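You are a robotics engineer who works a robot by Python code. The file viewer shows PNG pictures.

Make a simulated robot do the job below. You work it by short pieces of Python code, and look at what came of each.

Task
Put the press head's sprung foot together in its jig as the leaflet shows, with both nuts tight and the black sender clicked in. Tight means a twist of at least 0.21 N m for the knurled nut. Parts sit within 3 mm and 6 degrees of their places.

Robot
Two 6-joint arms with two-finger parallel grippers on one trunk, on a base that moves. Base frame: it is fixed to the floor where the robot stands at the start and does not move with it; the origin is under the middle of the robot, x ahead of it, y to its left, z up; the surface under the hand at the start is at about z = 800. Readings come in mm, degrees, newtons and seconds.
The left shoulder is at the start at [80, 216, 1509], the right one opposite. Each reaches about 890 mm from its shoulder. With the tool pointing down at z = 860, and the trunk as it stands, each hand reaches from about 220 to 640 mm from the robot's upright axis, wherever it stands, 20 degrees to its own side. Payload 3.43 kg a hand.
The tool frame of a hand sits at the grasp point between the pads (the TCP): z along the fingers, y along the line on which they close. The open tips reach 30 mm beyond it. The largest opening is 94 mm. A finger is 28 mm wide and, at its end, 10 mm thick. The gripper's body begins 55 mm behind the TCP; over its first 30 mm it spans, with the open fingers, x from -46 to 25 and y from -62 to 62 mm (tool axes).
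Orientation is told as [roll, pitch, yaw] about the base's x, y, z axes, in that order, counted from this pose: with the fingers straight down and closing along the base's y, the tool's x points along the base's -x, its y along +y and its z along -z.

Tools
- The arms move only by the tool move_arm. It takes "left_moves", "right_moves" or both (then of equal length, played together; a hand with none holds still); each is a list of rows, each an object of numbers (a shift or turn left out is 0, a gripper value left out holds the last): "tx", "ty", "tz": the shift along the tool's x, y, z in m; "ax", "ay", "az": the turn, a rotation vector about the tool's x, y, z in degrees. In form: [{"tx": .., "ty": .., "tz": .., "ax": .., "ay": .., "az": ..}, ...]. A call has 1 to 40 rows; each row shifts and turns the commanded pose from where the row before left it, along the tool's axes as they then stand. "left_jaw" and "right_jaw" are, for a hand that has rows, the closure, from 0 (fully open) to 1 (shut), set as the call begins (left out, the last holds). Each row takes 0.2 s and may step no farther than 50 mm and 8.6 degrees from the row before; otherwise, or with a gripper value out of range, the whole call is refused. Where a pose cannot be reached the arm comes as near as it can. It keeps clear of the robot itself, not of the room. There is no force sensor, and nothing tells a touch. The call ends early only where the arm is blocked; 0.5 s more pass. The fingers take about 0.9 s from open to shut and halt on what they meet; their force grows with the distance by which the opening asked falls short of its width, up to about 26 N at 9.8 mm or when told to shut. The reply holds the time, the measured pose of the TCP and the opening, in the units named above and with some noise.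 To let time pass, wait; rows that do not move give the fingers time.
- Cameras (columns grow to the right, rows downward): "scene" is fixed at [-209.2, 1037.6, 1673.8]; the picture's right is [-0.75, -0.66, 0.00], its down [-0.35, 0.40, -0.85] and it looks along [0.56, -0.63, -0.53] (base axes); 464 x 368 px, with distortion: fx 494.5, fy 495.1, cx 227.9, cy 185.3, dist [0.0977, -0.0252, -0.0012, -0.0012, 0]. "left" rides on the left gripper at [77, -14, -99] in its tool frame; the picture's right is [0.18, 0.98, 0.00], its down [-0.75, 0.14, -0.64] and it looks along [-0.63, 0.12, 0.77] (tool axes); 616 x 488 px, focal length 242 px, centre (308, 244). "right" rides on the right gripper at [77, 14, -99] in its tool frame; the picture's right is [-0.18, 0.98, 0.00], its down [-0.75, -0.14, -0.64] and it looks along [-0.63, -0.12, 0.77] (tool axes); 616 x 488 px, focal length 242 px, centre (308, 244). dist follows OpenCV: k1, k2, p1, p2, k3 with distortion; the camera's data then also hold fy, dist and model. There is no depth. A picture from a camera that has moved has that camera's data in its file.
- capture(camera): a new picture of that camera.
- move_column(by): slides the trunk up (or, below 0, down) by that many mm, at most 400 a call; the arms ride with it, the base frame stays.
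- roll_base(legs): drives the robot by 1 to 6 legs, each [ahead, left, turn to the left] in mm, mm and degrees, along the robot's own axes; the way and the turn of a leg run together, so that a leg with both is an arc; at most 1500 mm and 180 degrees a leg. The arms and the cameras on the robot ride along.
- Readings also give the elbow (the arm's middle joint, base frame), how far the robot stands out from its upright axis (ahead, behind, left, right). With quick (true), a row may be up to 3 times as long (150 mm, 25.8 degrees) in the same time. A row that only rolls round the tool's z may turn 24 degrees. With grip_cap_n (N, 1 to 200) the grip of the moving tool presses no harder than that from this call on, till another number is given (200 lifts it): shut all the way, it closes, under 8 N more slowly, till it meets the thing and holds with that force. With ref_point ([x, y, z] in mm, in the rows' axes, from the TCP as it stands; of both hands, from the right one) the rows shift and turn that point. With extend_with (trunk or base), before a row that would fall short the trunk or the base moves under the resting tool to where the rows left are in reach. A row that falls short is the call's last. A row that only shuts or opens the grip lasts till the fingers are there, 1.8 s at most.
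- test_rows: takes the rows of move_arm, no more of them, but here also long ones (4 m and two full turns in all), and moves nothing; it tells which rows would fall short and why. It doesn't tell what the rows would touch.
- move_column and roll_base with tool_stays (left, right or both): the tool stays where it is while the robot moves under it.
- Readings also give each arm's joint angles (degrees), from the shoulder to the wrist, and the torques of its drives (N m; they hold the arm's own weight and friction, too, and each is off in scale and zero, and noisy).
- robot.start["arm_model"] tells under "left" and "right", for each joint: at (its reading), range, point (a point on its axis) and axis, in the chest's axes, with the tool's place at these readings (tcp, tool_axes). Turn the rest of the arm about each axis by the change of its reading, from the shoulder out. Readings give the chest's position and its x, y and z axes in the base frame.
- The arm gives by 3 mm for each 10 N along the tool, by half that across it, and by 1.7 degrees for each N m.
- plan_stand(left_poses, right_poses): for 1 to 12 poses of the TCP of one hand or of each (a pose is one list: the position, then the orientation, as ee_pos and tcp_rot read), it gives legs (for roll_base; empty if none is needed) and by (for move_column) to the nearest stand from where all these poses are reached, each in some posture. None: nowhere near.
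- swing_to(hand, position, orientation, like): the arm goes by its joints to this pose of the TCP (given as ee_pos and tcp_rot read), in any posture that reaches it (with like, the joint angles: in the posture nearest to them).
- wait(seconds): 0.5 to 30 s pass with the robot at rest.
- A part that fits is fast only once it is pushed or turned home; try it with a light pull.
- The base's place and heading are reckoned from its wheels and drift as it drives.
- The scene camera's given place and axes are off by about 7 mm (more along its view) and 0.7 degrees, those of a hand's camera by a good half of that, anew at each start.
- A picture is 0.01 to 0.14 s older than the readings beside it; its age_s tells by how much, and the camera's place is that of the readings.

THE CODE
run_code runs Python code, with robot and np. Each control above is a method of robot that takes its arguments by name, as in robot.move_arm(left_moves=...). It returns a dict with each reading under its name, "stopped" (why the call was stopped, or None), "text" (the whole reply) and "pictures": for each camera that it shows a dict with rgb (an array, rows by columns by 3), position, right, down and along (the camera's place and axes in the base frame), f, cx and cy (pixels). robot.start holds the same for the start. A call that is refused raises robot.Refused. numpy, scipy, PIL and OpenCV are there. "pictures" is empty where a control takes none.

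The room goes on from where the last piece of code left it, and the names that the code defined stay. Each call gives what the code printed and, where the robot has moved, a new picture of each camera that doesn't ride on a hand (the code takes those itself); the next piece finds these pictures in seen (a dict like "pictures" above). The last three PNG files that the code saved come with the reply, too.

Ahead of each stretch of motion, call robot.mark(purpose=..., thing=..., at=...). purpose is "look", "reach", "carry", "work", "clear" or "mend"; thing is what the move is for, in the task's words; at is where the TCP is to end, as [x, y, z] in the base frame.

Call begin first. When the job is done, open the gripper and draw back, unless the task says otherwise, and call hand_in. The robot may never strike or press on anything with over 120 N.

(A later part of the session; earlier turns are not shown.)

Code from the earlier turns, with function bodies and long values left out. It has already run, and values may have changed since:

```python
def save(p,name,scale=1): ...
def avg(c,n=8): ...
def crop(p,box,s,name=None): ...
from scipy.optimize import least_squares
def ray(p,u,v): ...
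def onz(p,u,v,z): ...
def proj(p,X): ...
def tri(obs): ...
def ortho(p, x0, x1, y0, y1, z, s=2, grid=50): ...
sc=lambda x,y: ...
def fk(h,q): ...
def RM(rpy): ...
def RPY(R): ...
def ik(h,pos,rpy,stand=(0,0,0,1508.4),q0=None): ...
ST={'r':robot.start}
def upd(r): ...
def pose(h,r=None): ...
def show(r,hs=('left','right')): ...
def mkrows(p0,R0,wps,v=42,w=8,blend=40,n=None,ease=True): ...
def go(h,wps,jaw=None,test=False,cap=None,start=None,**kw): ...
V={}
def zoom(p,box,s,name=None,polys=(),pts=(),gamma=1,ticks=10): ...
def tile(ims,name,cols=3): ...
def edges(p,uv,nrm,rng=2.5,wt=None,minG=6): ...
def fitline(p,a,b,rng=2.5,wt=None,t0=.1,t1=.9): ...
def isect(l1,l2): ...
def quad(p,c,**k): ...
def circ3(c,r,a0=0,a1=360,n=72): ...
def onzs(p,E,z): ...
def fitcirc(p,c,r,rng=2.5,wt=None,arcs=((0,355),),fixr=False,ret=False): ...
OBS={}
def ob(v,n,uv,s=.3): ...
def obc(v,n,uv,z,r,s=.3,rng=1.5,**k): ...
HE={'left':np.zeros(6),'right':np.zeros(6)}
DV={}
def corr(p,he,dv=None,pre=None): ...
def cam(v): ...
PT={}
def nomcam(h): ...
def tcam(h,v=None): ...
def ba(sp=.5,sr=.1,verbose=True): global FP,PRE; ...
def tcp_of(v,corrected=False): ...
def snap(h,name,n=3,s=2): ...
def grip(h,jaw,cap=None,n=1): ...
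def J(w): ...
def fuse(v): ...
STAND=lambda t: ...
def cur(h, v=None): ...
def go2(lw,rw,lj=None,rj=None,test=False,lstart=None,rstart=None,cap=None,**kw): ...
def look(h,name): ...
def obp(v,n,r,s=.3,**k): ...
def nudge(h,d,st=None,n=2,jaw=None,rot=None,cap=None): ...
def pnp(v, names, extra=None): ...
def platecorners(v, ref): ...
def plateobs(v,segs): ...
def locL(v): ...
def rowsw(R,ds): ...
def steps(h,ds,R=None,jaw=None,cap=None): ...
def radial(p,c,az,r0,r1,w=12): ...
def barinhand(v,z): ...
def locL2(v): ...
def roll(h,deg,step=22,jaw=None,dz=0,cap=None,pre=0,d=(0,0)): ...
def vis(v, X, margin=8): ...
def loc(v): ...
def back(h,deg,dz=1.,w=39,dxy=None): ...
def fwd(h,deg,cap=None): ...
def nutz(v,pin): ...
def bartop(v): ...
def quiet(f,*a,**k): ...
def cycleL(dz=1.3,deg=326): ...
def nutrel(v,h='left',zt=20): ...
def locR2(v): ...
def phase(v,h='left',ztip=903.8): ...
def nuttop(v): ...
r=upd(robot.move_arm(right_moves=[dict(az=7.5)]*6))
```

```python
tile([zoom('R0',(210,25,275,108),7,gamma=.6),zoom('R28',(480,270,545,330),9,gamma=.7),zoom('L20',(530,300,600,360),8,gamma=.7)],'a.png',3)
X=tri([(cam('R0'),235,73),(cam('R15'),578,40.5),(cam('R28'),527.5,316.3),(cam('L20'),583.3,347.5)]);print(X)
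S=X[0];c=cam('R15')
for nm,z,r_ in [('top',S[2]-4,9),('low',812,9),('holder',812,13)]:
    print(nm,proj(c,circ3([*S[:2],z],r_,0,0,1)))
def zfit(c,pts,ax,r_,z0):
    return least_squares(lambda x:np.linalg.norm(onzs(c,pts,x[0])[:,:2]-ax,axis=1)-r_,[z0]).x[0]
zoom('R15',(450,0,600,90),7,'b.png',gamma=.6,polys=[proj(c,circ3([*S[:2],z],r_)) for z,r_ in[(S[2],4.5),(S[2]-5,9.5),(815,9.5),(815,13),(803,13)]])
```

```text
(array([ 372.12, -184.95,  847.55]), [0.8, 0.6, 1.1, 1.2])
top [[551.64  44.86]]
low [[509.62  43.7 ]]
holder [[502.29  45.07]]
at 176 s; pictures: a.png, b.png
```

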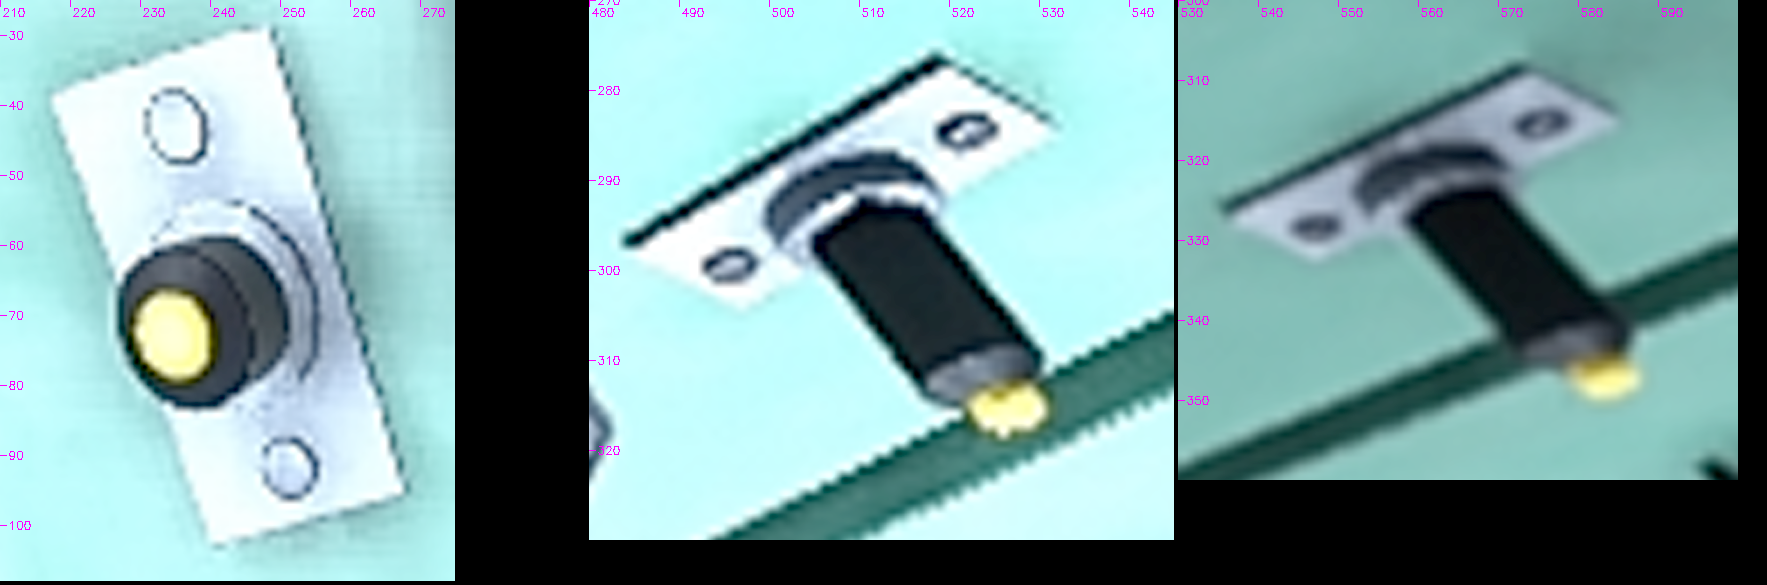

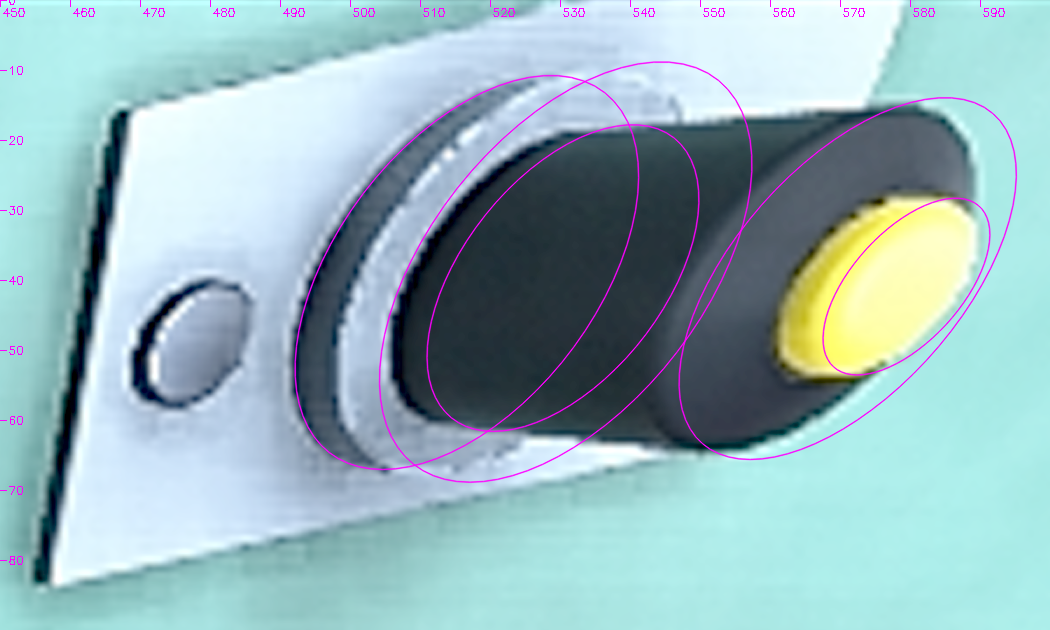

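```python
sr=cur('right');Rj=RM([0,0,92])
robot.mark(purpose='reach',thing='black sender',at=[372,-185,897])
rows=[{}]+mkrows(sr[0],RM([0.1,-.05,-31.9]),[(sr[0]+[0,0,45],[0,0,-25]),([S[0]+2,S[1]+30,955],[0,0,82]),([S[0],S[1],920],Rj),([S[0],S[1],897],Rj)],v=40,blend=28)
r=upd(robot.move_arm(right_moves=rows,right_jaw=J(42)));show(r,('right',))
look('right','R44');save(V['R44'],'a.png',2)
zoom('R44',(265,115,355,215),9,'b.png',gamma=.6)
quiet(look,'left','L33');zoom('L33',(35,85,235,275),5,'c.png')
```

```text
t 179.7 stopped None base [57.3, 50.4, 14.7] chest [58.1, 50.2, 1478.8]
  right [371.4, -151.1, 948.1] [0.2, 0.2, 80.7] w 41.9 q [18.5, -27.8, 0.0, 126.8, -0.2, -99.2, -84.7] tq [-0.14, 0.28, 0.11, 6.93, -0.1, 0.08, 0.08]
R44 campose [ 372.29 -151.48  949.29] [ 0.08  0.14 80.66]
at 180 s; pictures: scene, a.png, b.png, c.png
```

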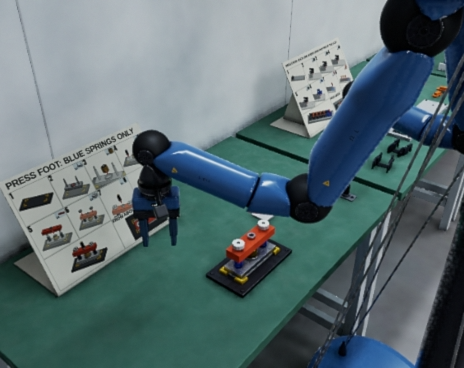

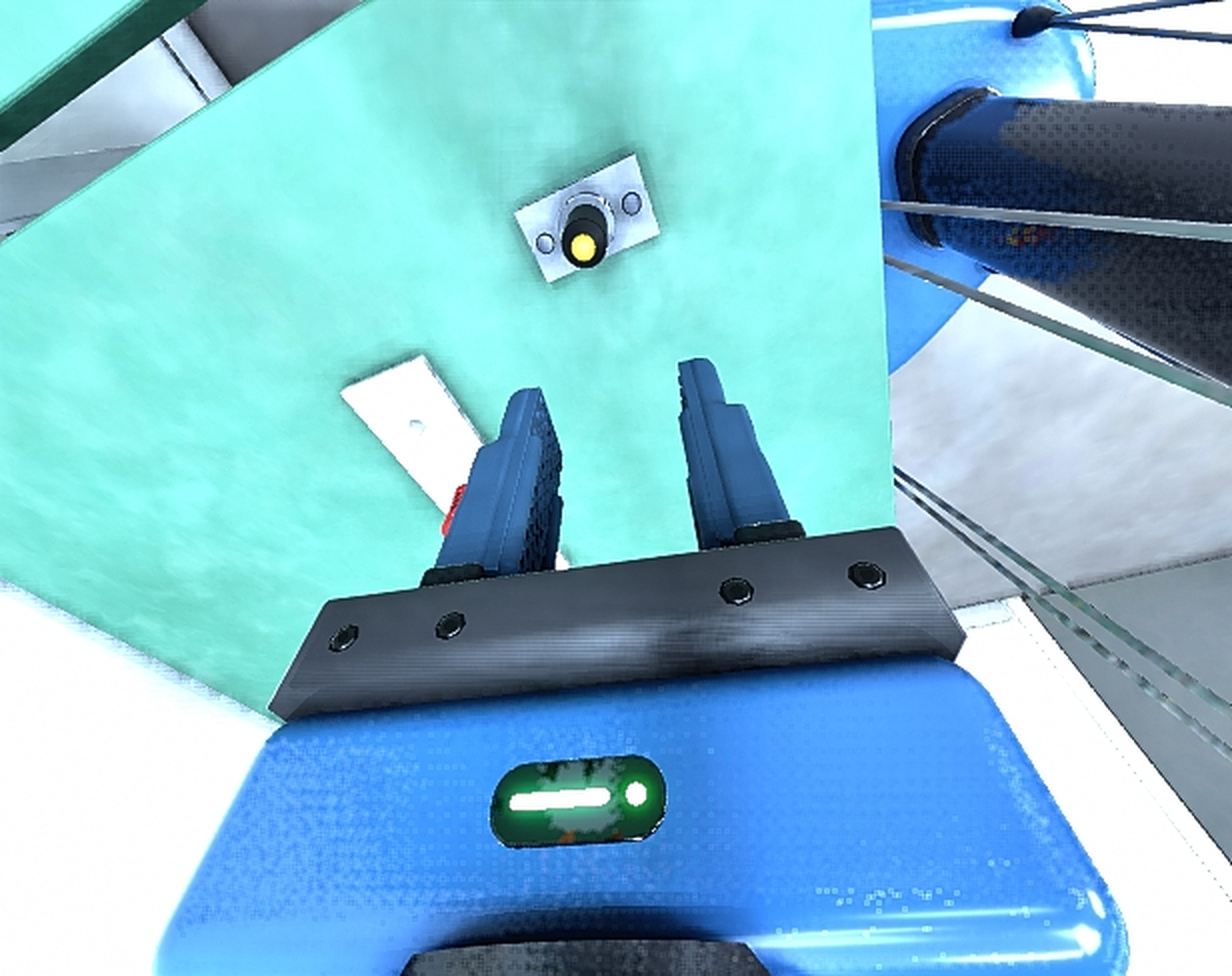

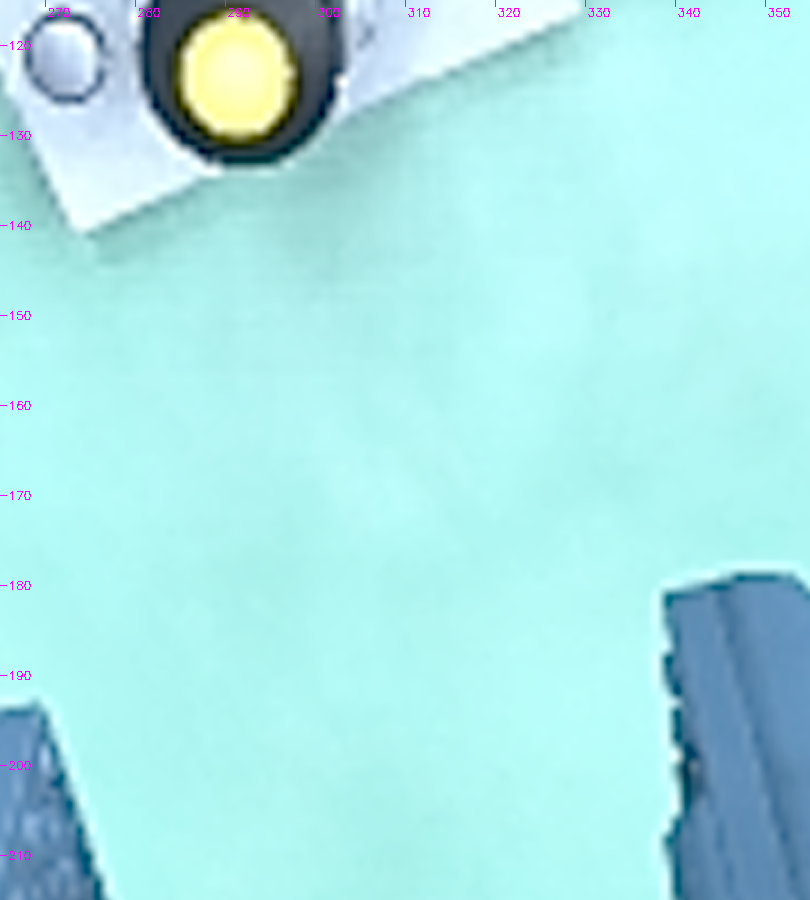

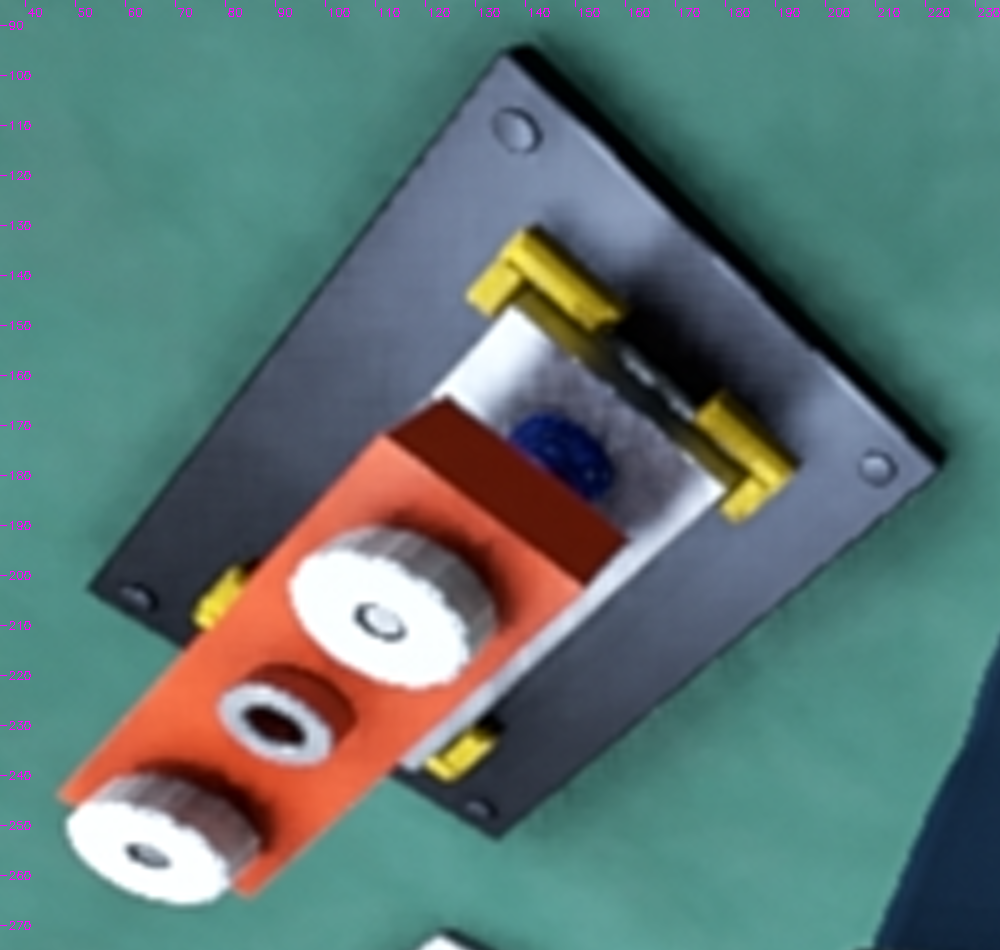

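```python
print(ST['r']['text'])
c=cam('R44');y=fitcirc(c,onz(c,291.3,123.3,846.5),4.8,rng=1.5);print(y,fitcirc(c,[372,-185,841],9,rng=2,arcs=((20,160),)))
print(tri([(cam('R0'),234.8,73),(cam('R15'),577,40.5),(c,*proj(c,y[0])[0])]))
for yaw in (92,80,60):
    go('right',[([372.3,-185,905],[0,0,yaw]),([372.3,-185,848],[0,0,yaw])],test=True,v=25)
```

```text
time: 179.7
left_ee_pos: [470.8, 499.5, 1009.6]
left_tcp_rot: [0.3, 0.0, -45.1]
left_gripper_width: 49.8
left_joint angles: [15.0, 15.8, 0.0, 94.3, 0.1, -109.9, -74.7]
left_joint torques: [-0.59, 9.16, 0.62, 5.53, -0.14, -0.01, 0.12]
left_elbow: [195.3, 345.6, 1138.3]
right_ee_pos: [371.4, -151.1, 948.1]
right_tcp_rot: [0.2, 0.2, 80.7]
right_gripper_width: 41.9
right_joint angles: [18.5, -27.8, 0.0, 126.8, -0.2, -99.2, -84.7]
right_joint torques: [-0.14, 0.28, 0.11, 6.93, -0.1, 0.08, 0.08]
right_elbow: [52.5, -128.8, 1142.6]
right hand out of reach, approached as far as the arm can: row 17 (row 17: the arm would meet the robot's body; short by 28.0 mm and 7.0 degrees)
right joints allow a turn about the tool's z of: [250.0, -80.0]
trunk travel left (down, up): [-810.0, 30.0]
robot x, y, heading: [57.3, 50.4, 14.7]
stands out: [565.0, 398.0, 416.0, 375.0]
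chest position: [58.1, 50.2, 1478.8]
chest axes: [[0.9679, 0.2515, -0.0001], [-0.2515, 0.9679, 0.0], [0.0001, 0.0, 1.0]]
(array([ 372.62, -185.72,  846.5 ]), np.float64(4.771064051061287), 0.06736029335337079) (array([ 372.5 , -185.94,  841.  ]), np.float64(9.36010012408229), 0.0539113457547753)
(array([ 372.67, -185.32,  846.48]), [0.4, 0.2, 0.4])
right hand would fall short: row 1, 2, 3, 4 (row 1: the arm would meet the robot's body; short by 11.0 mm and 2.0 degrees; no clear posture reaches the last pose from here; it does with the base -71.0 mm ahead and 71.0 to the left; it does with the tool turned by [-15.0, -1.0, 0.0] degrees about the base axes; with extend_with the robot looks for a place from which the rows are in reach)
right hand would fall short: row 1, 2, 3, 4 (row 1: the arm would meet the robot's body; short by 11.0 mm and 0.0 degrees; no clear posture reaches the last pose from here; it does with the base -71.0 mm ahead and 71.0 to the left; it does with the tool turned by [-12.0, -9.0, 0.0] degrees about the base axes; with extend_with the robot looks for a place from which the rows are in reach)
right hand would fall short: row 1, 2, 3, 4, 5, 7 (row 1: the arm would meet the robot's body; short by 8.0 mm and 3.0 degrees; no clear posture reaches the last pose from here; it does with the base -71.0 mm ahead and 71.0 to the left; it does with the tool turned by [-14.0, -4.0, 0.0] degrees about the base axes; with extend_with the robot looks for a place from which the rows are in reach)
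at 180 s; pictures: scene
```

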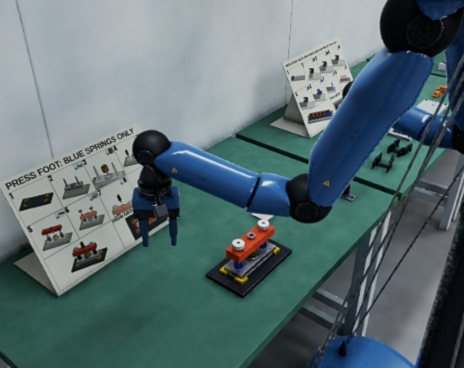

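```python
print(robot.plan_stand(right_poses=[[372.6,-185.4,848,0,0,92],[372.6,-185.4,905,0,0,92],[380,-150,950,0,0,92],[396,266,925,0,0,92],[396,266,975,0,0,92]])['text'])
for st in [(58,50,14.6,1479),(19,40,14.6,1479),(58,50,3,1479),(30,43,8,1479)]:
    print(st)
    for p_ in [[372.6,-185.4,848],[372.6,-185.4,905],[371,-151,948],[361,-64,836],[396,266,925]]:
        q_,e=ik('right',p_,[0,0,92],st);el=fk('right',q_)[2][3];print('  ',p_,q_[[0,1,3,5,6]].round(0),'elbow',el)
```

```text
legs: [[0.0, 150.0, 0.0]]
by: 0.0
(58, 50, 14.6, 1479)
   [372.6, -185.4, 848] [  29.  -25.  107.  -82. -106.] elbow [ -25.25 -157.57 -343.82]
   [372.6, -185.4, 905] [  29.  -27.  118.  -92. -106.] elbow [ -33.53 -152.99 -340.37]
   [371, -151, 948] [ 18. -28. 127. -99. -96.] elbow [ -50.74 -171.97 -337.16]
   [361, -64, 836] [ -9. -25. 104. -80. -68.] elbow [ -37.46 -234.07 -344.29]
   [396, 266, 925] [-48.  16.  79. -95. -29.] elbow [ 169.27 -114.95 -338.27]
(19, 40, 14.6, 1479)
   [372.6, -185.4, 848] [  24.  -20.  103.  -84. -101.] elbow [   0.9  -180.51 -353.77]
   [372.6, -185.4, 905] [  24.  -21.  114.  -94. -101.] elbow [  -6.23 -177.34 -351.77]
   [371, -151, 948] [  15.  -21.  123. -101.  -93.] elbow [ -15.06 -189.85 -350.64]
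   [361, -64, 836] [ -7. -19. 100. -82. -70.] elbow [  -1.43 -226.07 -354.84]
   [396, 266, 925] [-45.  21.  72. -92. -33.] elbow [ 195.46 -100.85 -325.6 ]
(58, 50, 3, 1479)
   [372.6, -185.4, 848] [  9. -20. 103. -84. -98.] elbow [  -5.58 -201.87 -353.74]
   [372.6, -185.4, 905] [  9. -21. 114. -94. -98.] elbow [ -13.29 -200.63 -351.75]
   [371, -151, 948] [   0.  -21.  122. -101.  -89.] elbow [ -16.64 -215.04 -351.17]
   [361, -64, 836] [-22. -18. 100. -82. -67.] elbow [   9.34 -243.59 -356.19]
   [396, 266, 925] [-57.  23.  68. -91. -32.] elbow [ 175.28  -68.77 -319.19]
(30, 43, 8, 1479)
   [372.6, -185.4, 848] [ 14. -18. 102. -84. -98.] elbow [   5.28 -196.61 -355.94]
   [372.6, -185.4, 905] [ 14. -19. 113. -94. -98.] elbow [  -1.92 -194.78 -354.26]
   [371, -151, 948] [   6.  -20.  121. -102.  -90.] elbow [  -6.1  -206.77 -353.77]
   [361, -64, 836] [-15. -17.  99. -82. -69.] elbow [  14.36 -233.52 -357.78]
   [396, 266, 925] [-51.  24.  67. -91. -33.] elbow [ 192.71  -76.81 -317.09]
at 180 s; pictures: scene
```

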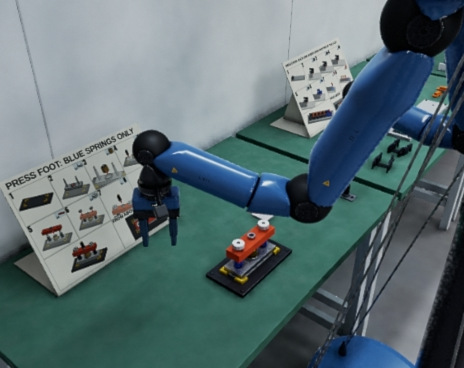

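```python
robot.mark(purpose='reach',thing='black sender',at=[371,-151,948])
r=upd(robot.roll_base(legs=[[-30,0,-8]],tool_stays='both'));show(r);print(r['text'].split('right_elbow')[1])
look('right','R45');c=cam('R45')
y=fitcirc(c,[372.6,-185.5,846.5],4.8,rng=4);print(y,fitcirc(c,[*y[0][:2],841],9.2,rng=2,arcs=((20,160),)))
go('right',[([y[0][0],y[0][1],905],Rj),([y[0][0],y[0][1],848],Rj)],test=True,v=25)
save(V['R45'],'a.png',2)
```

```text
t 181.7 stopped None base [30.4, 43.4, 6.4] chest [27.7, 45.6, 1477.6]
  left [470.0, 500.6, 1009.1] [0.2, 0.0, -45.1] w 49.8 q [24.4, 16.5, 0.0, 93.3, 0.1, -109.7, -76.0] tq [-0.65, 9.1, 0.48, 6.01, -0.11, 0.02, 0.12]
  right [371.3, -150.7, 947.9] [-0.2, -0.1, 80.6] w 41.9 q [4.5, -18.5, 0.0, 120.6, 0.0, -102.0, -78.5] tq [0.52, 2.83, -0.12, 7.26, -0.03, 0.08, -0.01]
: [53.7, -163.1, 1121.9]
trunk travel left (down, up): [-810.0, 30.0]
robot x, y, heading: [30.4, 43.4, 6.4]
stands out: [544.0, 374.0, 477.0, 366.0]
chest position: [27.7, 45.6, 1477.6]
chest axes: [[0.9936, 0.1132, -0.0005], [-0.1132, 0.9936, 0.0], [0.0005, 0.0001, 1.0]]
R45 campose [ 371.77 -150.31  948.2 ] [-0.08 -0.13 80.56]
(array([ 372.2 , -184.84,  846.5 ]), np.float64(4.772419060323203), 0.0626885067532923) (array([ 372.16, -185.04,  841.  ]), np.float64(9.285638591054356), 0.04097048768655309)
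every row is in reach
at 182 s; pictures: scene, a.png
```

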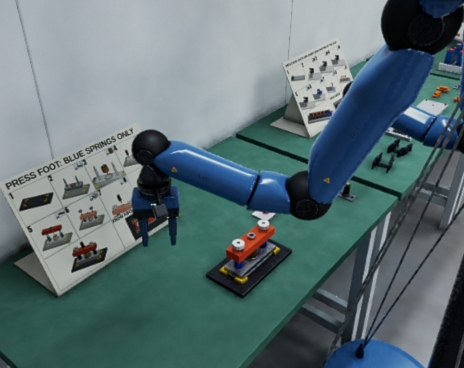

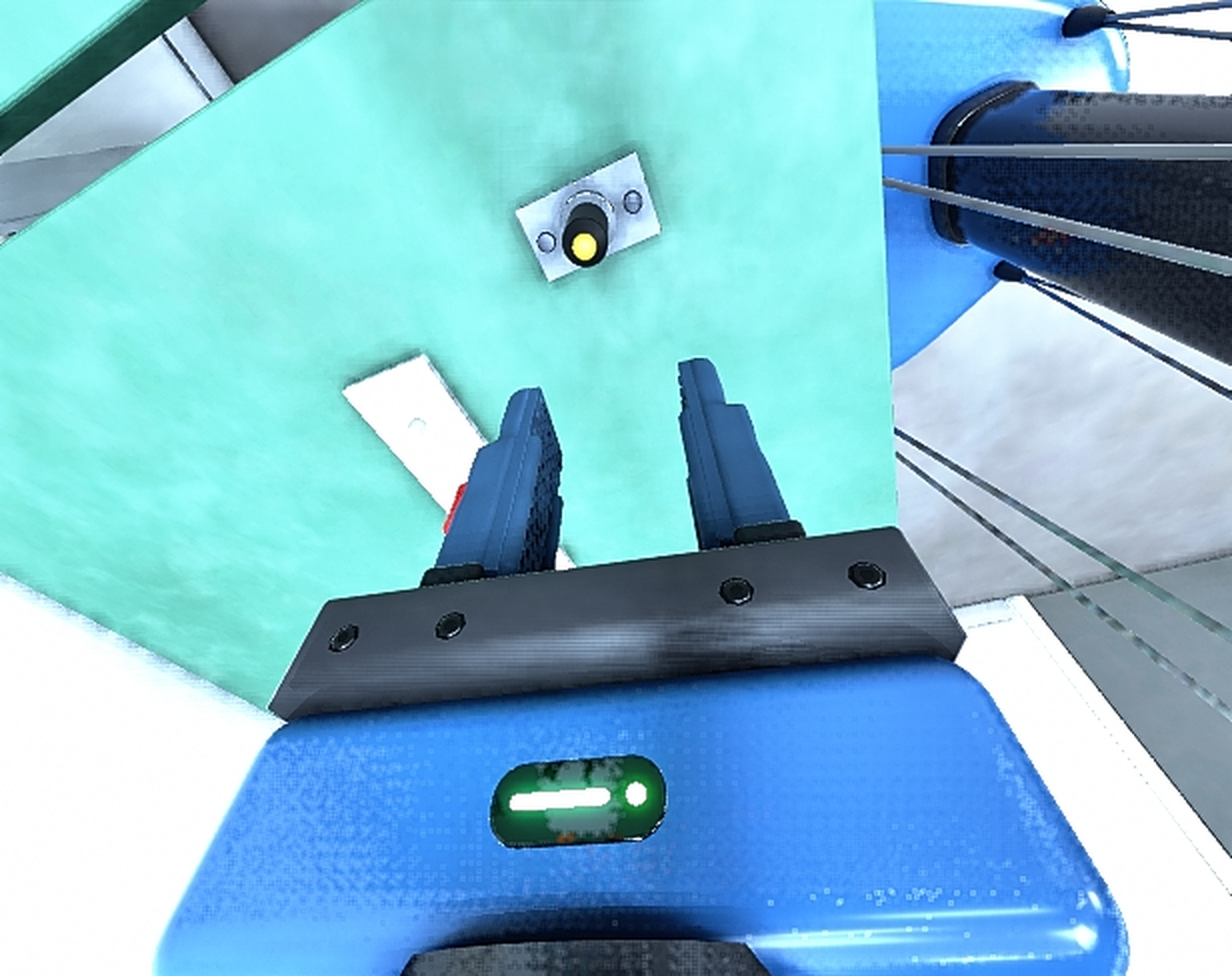

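```python
SX=np.array([372.2,-184.95,846.5]);tg=np.r_[SX[:2],846.5]
robot.mark(purpose='reach',thing='black sender',at=tg.tolist())
sr=tcp_of('R45',True)
go('right',[(tg+[0,0,50],Rj),(tg+[0,0,15],Rj),(tg,Rj)],start=sr,v=24,blend=20,jaw=J(36))
look('right','R46');t=tcam('right','R46');P_,R_=tcp_of('R46',True)
for z in (-1,0,1,2):print(z,fitcirc(t,[0,0,z],4.8,rng=4),fitcirc(t,[0,0,z+5.5],9.3,rng=3,arcs=((110,250),)))
print(P_,(SX-P_)@R_)
zoom('R46',(250,140,370,270),7,'a.png',gamma=.6)
```

```text
t 183.7 stopped None base [30.4, 43.4, 6.4] chest [27.3, 45.5, 1477.7]
  right [371.3, -185.9, 846.3] [-0.2, 0.2, 91.9] w 36.2 q [12.7, -17.2, 0.0, 101.2, 0.0, -83.8, -98.1] tq [-0.23, 3.39, -0.22, 7.56, -0.04, 0.06, -0.04]
R46 campose [ 372.52 -185.33  847.55] [-0.04  0.05 91.95]
-1 (array([ 1.  , -0.69, -1.  ]), np.float64(5.199767703544236), 0.2119026815827274) (array([ 0.06, -0.27,  4.5 ]), np.float64(8.634248078918347), 0.10640258501757938)
0 (array([ 0.22, -0.82,  0.  ]), np.float64(5.238688949485484), 0.22845480333337598) (array([-0.68, -0.41,  5.5 ]), np.float64(8.713771866572923), 0.10609734095145207)
1 (array([-0.54, -0.97,  1.  ]), np.float64(5.288902617515191), 0.22954954934647365) (array([-1.41, -0.54,  6.5 ]), np.float64(8.793565967456441), 0.10695647696943222)
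2 (array([-1.29, -1.14,  2.  ]), np.float64(5.349316698186751), 0.22763158782265114) (array([-2.15, -0.68,  7.5 ]), np.float64(8.873009118462608), 0.1085136257276087)
[ 371.91 -185.62  846.92] [-0.66 -0.31  0.42]
at 184 s; pictures: scene, a.png
```

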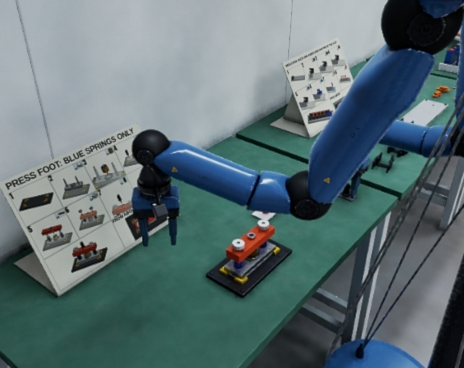

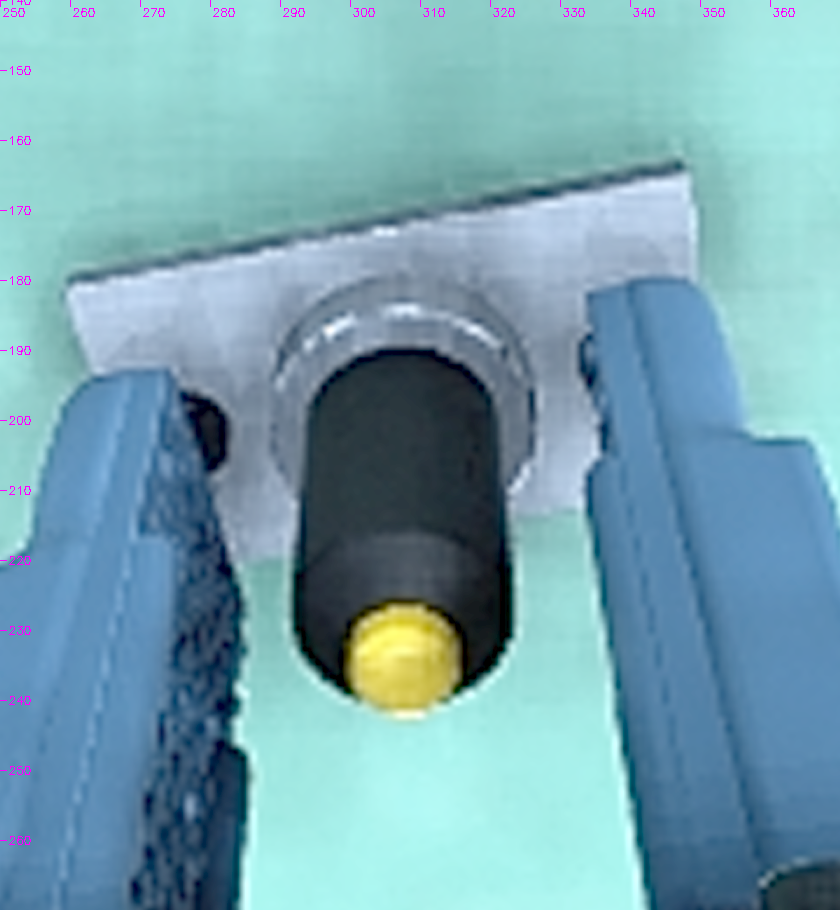

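```python
grip('right',1.0)
quiet(look,'right','R47')
sr=cur('right');SK=np.array([395.9,265.7,898.2]);tg=SK+[0,-.5,62]
robot.mark(purpose='carry',thing='black sender',at=tg.tolist())
wps=[(sr[0]+[0,0,60],Rj),([385,-100,965],Rj),([tg[0],tg[1]-25,992],Rj),(tg+[0,0,14],Rj),(tg,Rj)]
go('right',wps,start=(sr[0],Rj),v=36,blend=30,test=True)
r=go('right',wps,start=(sr[0],RM([-.05,.05,91.95])),v=36,blend=30);print(r['text'].split('right_elbow')[1][:200])
look('right','R48');save(V['R48'],'a.png',2);quiet(look,'left','L34');zoom('L34',(0,170,160,330),6,'b.png',gamma=.7)
crop(avg('scene',6),(215,195,295,275),10,'c.png')
```

```text
t 184.7 stopped None base [30.4, 43.4, 6.4] chest [27.2, 45.6, 1477.6]
  right [371.4, -185.9, 846.1] [-0.2, 0.2, 91.9] w 17.6 q [12.7, -17.1, 0.0, 101.1, 0.0, -83.8, -98.1] tq [-0.24, 3.73, -0.2, 7.25, -0.1, 0.01, 0.06]
every row is in reach
t 188.7 stopped None base [30.4, 43.4, 6.4] chest [27.2, 45.6, 1477.7]
  right [392.7, 263.5, 961.8] [-0.2, 0.1, 91.9] w 17.6 q [-51.8, 23.3, 0.0, 74.5, -0.2, -97.8, -33.6] tq [-0.21, 16.51, 0.01, 7.65, -0.13, -0.02, 0.06]
: [227.8, -8.5, 1160.0]
right joints allow a turn about the tool's z of: [200.0, -130.0]
trunk travel left (down, up): [-810.0, 30.0]
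robot x, y, heading: [30.4, 43.4, 6.4]
stands out: [543.0, 374.0, 
R48 campose [393.23 263.74 962.35] [-0.16 -0.01 91.81]
at 189 s; pictures: scene, a.png, b.png, c.png
```

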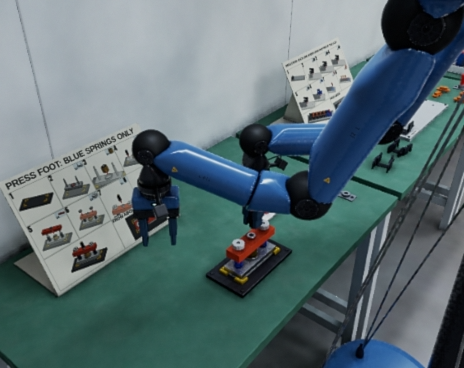

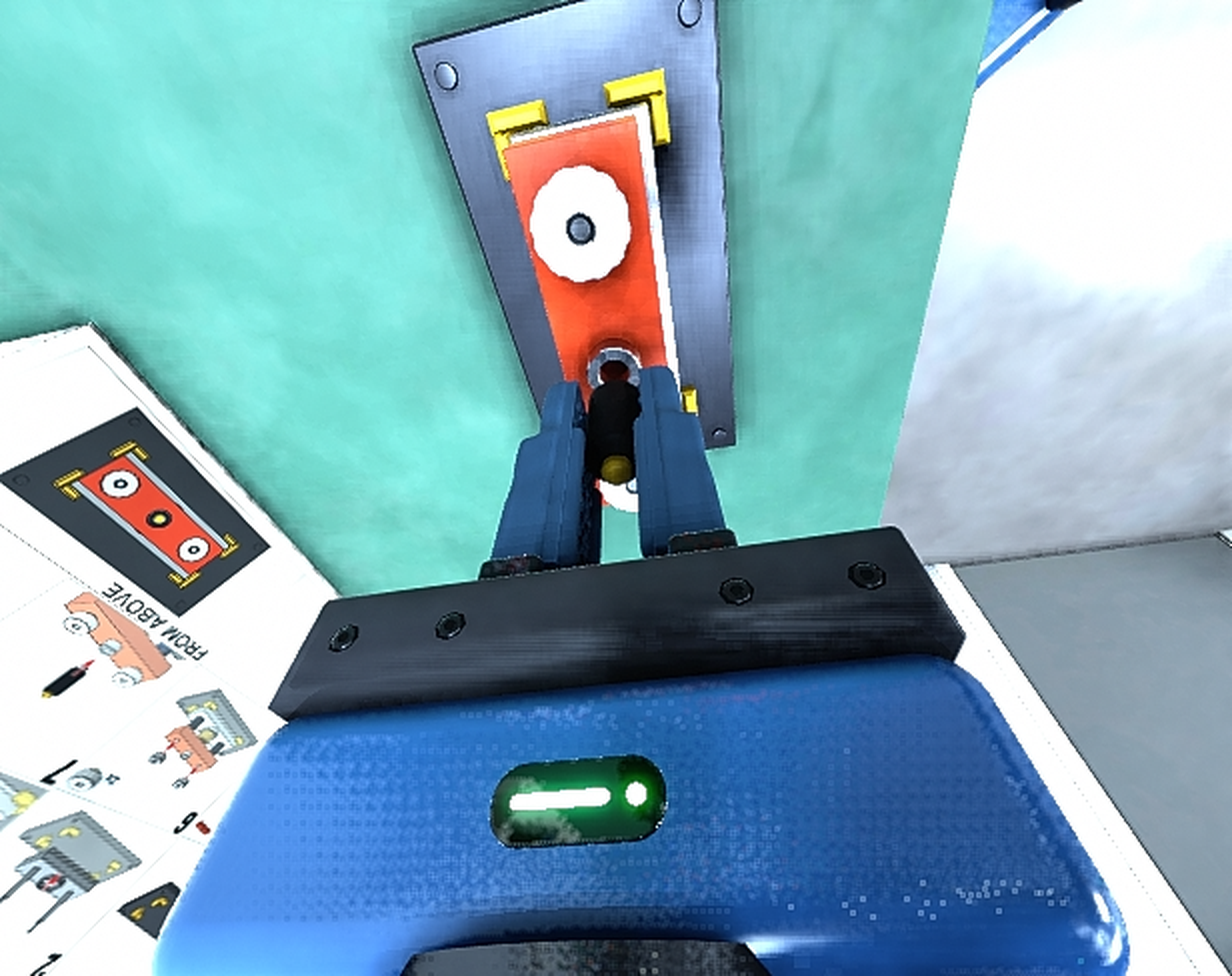

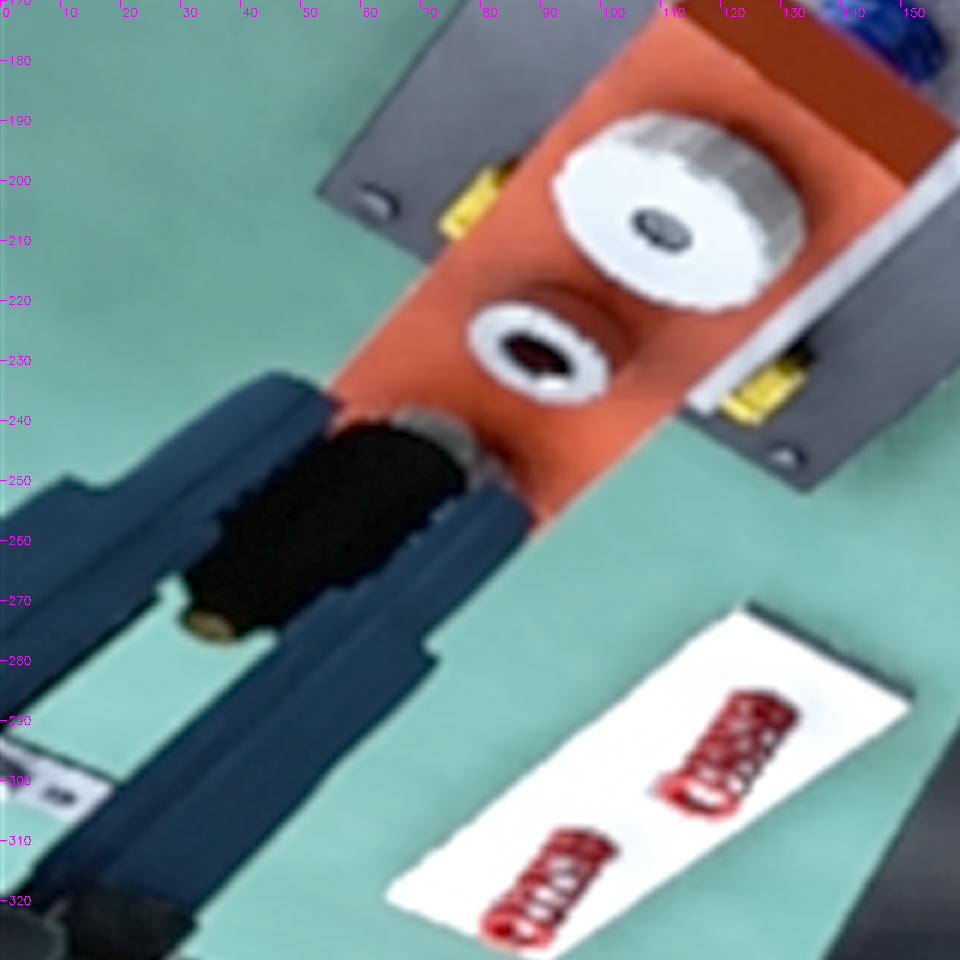

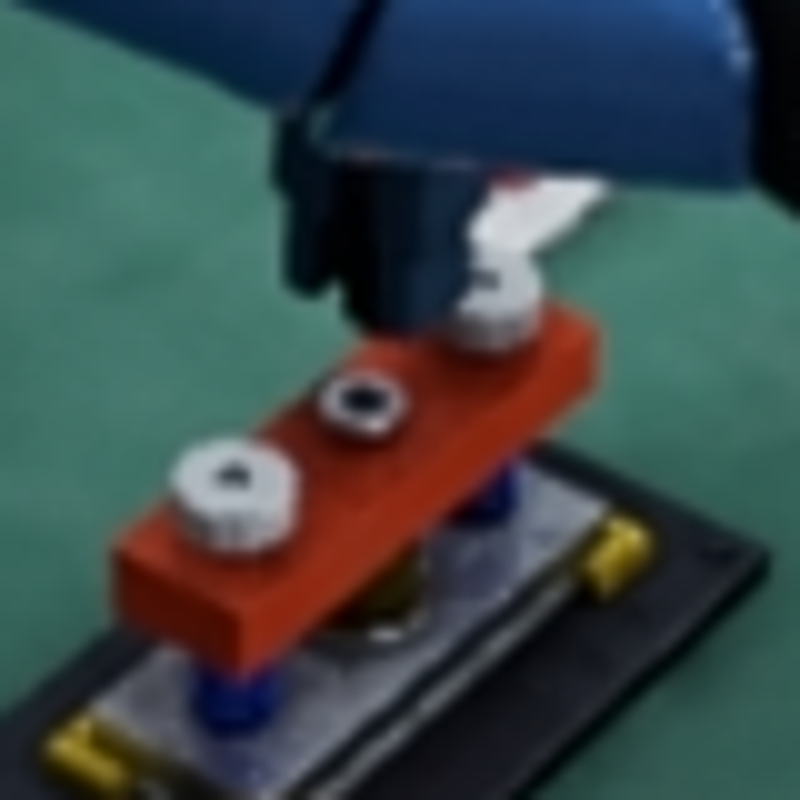

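```python
def pnp(v,names,sp=.7,sr=.1,sy=None):
    X=np.array([PT[n] for n in names]);uv=np.array([OBS[(v,n)][0] for n in names]);s=np.array([OBS[(v,n)][1] for n in names])[:,None]
    f=lambda d:np.r_[((proj(corr(V[v],HE[V[v]['hand']],d),X)-uv)/s).ravel(),d/[sp,sp,.7,sr,sr,sy or sr]]
    r=least_squares(f,np.zeros(6),loss='soft_l1',f_scale=2);DV[v]=r.x;print('pnp',r.x,(r.fun[:-6].reshape(-1,2)*s).round(1).tolist())
    return tcp_of(v,True)
def locS(v):
    ns=[]
    for n,r_,k in [('j_fr',4.2,{}),('j_nr',4.2,{}),('tipR',4.5,dict(wt=[1,1,1]))]:
        if proj(cam(v),PT[n])[0][1]<5:continue
        obp(v,n,r_,rng=3.5,s=.35,**k);ns.append(n)
    return pnp(v,ns,sp=2,sy=.3)
P_,R_=locS('R48');c=cam('R48');t=tcam('right','R48');print(P_,RPY(R_))
so=fitcirc(c,SK,10.4,rng=3,arcs=((-170,-10),),fixr=True);si=fitcirc(c,SK,5.9,rng=2.5,arcs=((-170,-10),),fixr=True,wt=[1,1,1]);print('socket',so,si)
t7=tcam('right','R47')
for nm,tt in [('R47',t7),('R48',t)]:
    print(nm,'body base',fitcirc(tt,[-.5,0,38],9,rng=2.5,arcs=((-60,60),),fixr=True),'top far',fitcirc(tt,[-.5,0,5.5],9,rng=2.5,arcs=((120,150),(215,230)),fixr=True),'cap',fitcirc(tt,[-.5,0,0],4.8,rng=2.5,arcs=((100,260),),fixr=True))
print('R46 holder ring',[fitcirc(tcam('right','R46'),[-.5,0,z],13,rng=2,arcs=((-100,100),)) for z in(37,39)])
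tile([zoom(v,(275,160,340,250),8,gamma=.5) for v in['R47','R48']],'a.png',2)
```

```text
R48 j_fr [221.88  37.91] c [447.83 170.43 812.89] r 4.10 e 0.18
R48 tipR [289.83 114.3 ] c [396.44 214.87 903.8 ] r 4.40 e 0.09
pnp [ 1.3  -0.89 -0.32  0.02  0.03 -0.05] [[0.2, 0.0], [-0.2, -0.1]]
[394.28 262.75 961.77] [-0.15  0.03 91.8 ]
socket (array([395.35, 265.53, 898.2 ]), 10.4, 0.16487120386475596) (array([395.63, 265.85, 898.2 ]), 5.9, 0.10390704327268185)
R47 body base (array([-1.2 , -0.35, 38.  ]), 9, 0.08024795173405774) top far (array([ 0.91, -1.85,  5.5 ]), 9, 0.24154195692182512) cap (array([-0.86,  0.05,  0.  ]), 4.8, 0.1971657212596143)
R48 body base (array([-1.23, -0.26, 38.  ]), 9, 0.10773735879325841) top far (array([ 0.87, -1.87,  5.5 ]), 9, 0.2726114676672804) cap (array([-0.81,  0.15,  0.  ]), 4.8, 0.11322282376321091)
R46 holder ring [(array([-0.6 , -0.29, 37.  ]), np.float64(12.988867699117831), 0.1332450584890541), (array([-1.74, -0.5 , 39.  ]), np.float64(13.167355952862188), 0.13999957176644084)]
at 189 s; pictures: a.png
```

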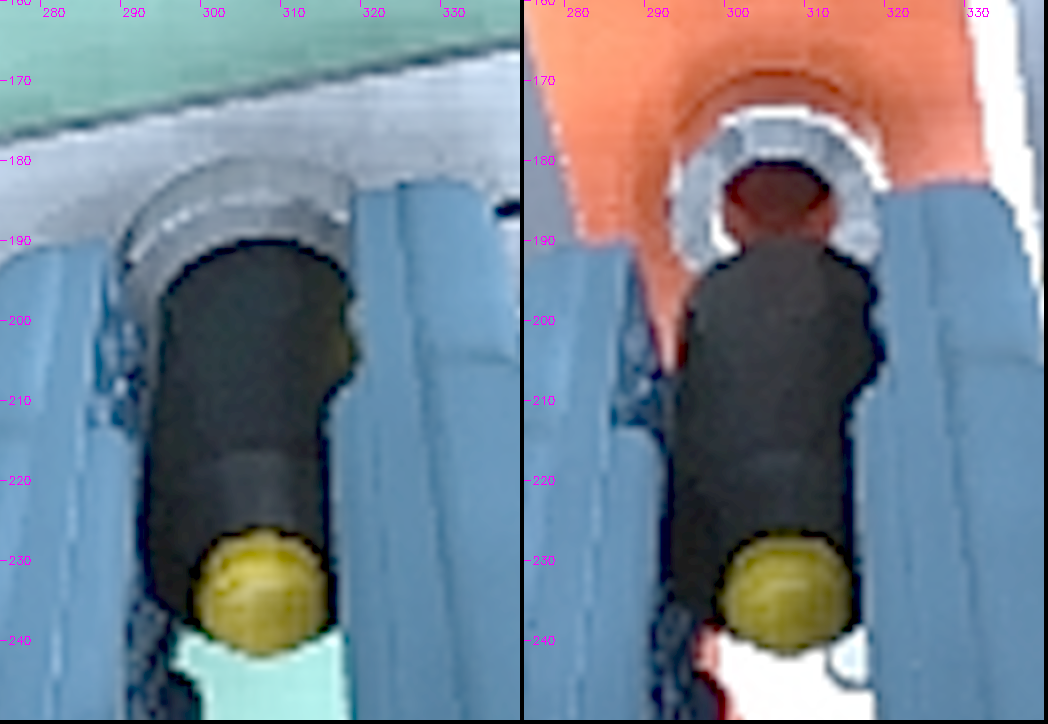

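```python
SK=np.array([395.6,265.7,898.2]);senT=np.array([-.75,-.25,46]);X=P_+R_@senT;d=SK-X;print(X,d)
robot.mark(purpose='carry',thing='black sender',at=[394.3,265.7,948])
steps('right',[[d[0]*.8,d[1]*.8,-5],[0,0,-5],[0,0,-3]],R=Rj)
look('right','R49');P_,R_=locS('R49');c=cam('R49');X=P_+R_@senT;print(P_,RPY(R_),X,SK-X)
print(fitcirc(c,SK,10.4,rng=3,arcs=((-150,-30),),fixr=True))
quiet(look,'left','L35')
tile([zoom('R49',(275,160,340,250),8,gamma=.5),zoom('L35',(30,205,120,285),9,gamma=.6)],'a.png',2)
```

```text
[394.63 263.49 915.77] [  0.97   2.21 -17.57]
t 189.6 stopped None base [30.4, 43.4, 6.4] chest [27.3, 45.7, 1477.7]
  right [395.3, 265.2, 948.1] [-0.2, 0.1, 91.9] w 17.6 q [-51.7, 23.8, 0.0, 71.3, -0.2, -95.0, -33.7] tq [0.0, 16.21, -0.16, 7.62, -0.04, 0.04, 0.04]
R49 campose [395.57 264.51 948.92] [-0.16  0.02 91.85]
R49 j_fr [218.26  34.18] c [448.61 169.81 812.89] r 4.19 e 0.13
R49 tipR [291.1  116.14] c [397.08 214.4  903.8 ] r 4.48 e 0.09
pnp [ 0.72 -0.41 -0.56  0.03  0.05 -0.03] [[0.3, 0.1], [-0.2, -0.1]]
[396.11 264.5  947.99] [-0.13  0.02 91.84] [396.43 265.24 901.99] [-0.83  0.46 -3.79]
(array([395.05, 265.72, 898.2 ]), 10.4, 0.1600157278027492)
at 190 s; pictures: scene, a.png
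```

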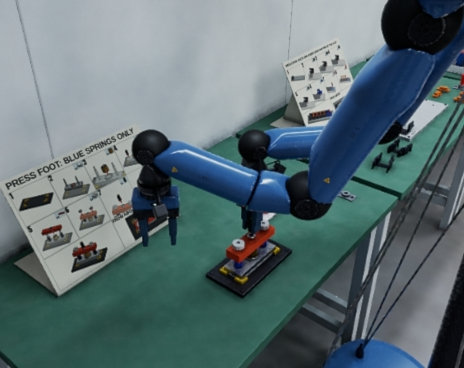

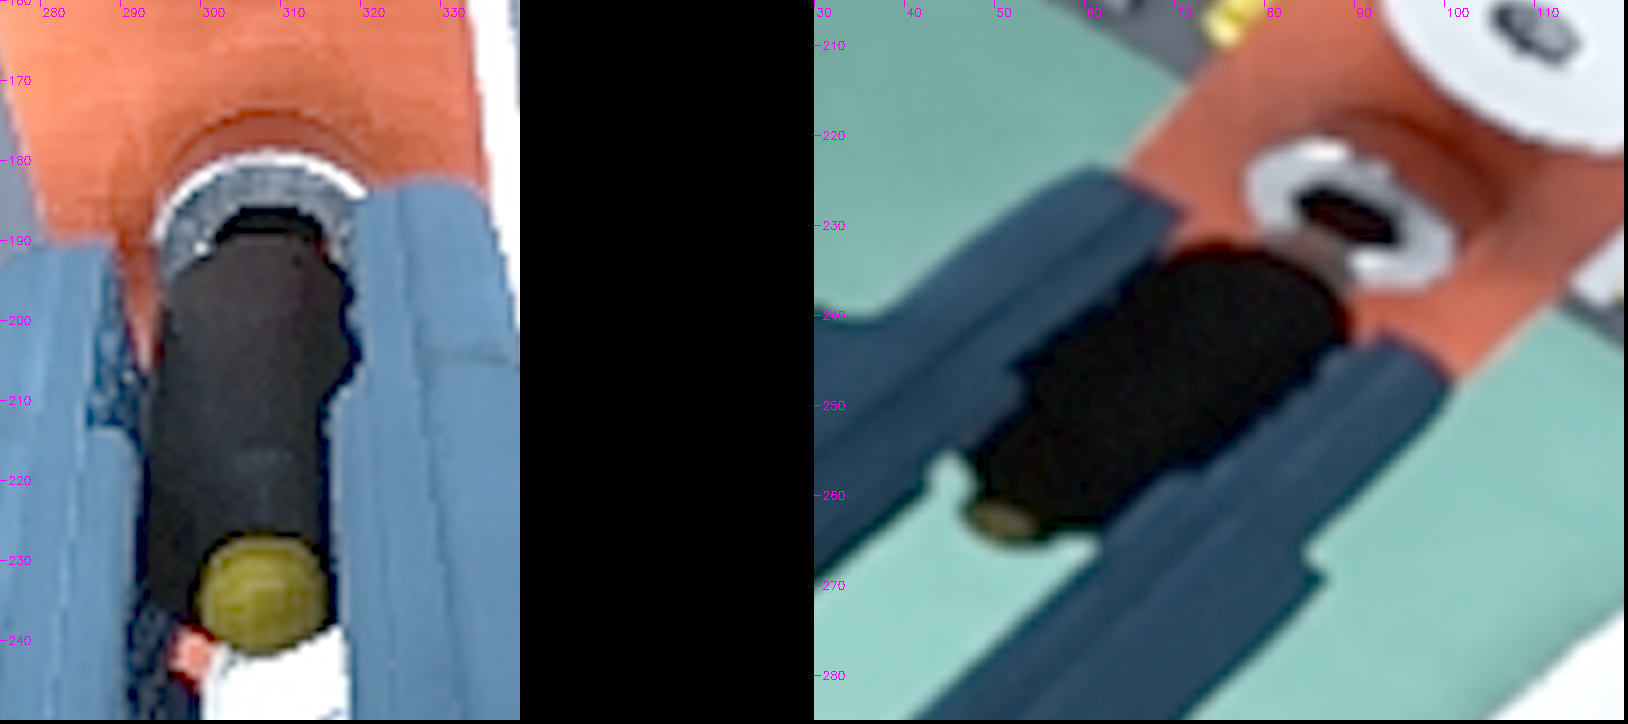

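```python
robot.mark(purpose='work',thing='black sender',at=[394.3,265.7,930])
steps('right',[[-.95,.45,-1],[0,0,-2.5],[0,0,-2.5],[0,0,-2.5]],R=Rj)
def chk(a,b):
    quiet(look,'right',a);P_,R_=quiet(locS,a);X=P_+R_@senT;t=tcam('right',a)
    print(a,P_,RPY(R_),'stem tip',X,'cap in hand',fitcirc(t,[-.8,0,0],4.8,rng=3,arcs=((100,260),),fixr=True)[0])
    quiet(look,'left',b)
    tile([zoom(a,(275,160,340,250),8,gamma=.5),zoom(b,(30,200,120,280),9,gamma=.6)],'a.png',2);return P_,R_
P_,R_=chk('R50','L36')
```

```text
t 190.7 stopped None base [30.4, 43.4, 6.4] chest [27.4, 45.7, 1477.7]
  right [394.5, 266.2, 937.8] [-0.2, 0.2, 91.9] w 17.6 q [-51.9, 24.0, 0.0, 69.1, -0.2, -93.1, -33.5] tq [-0.05, 16.86, -0.07, 7.82, -0.07, 0.03, 0.07]
R50 [395.53 265.83 937.47] [-0.09  0.12 91.91] stem tip [395.83 266.49 891.47] cap in hand [-0.87  0.11  0.  ]
at 191 s; pictures: scene, a.png
```

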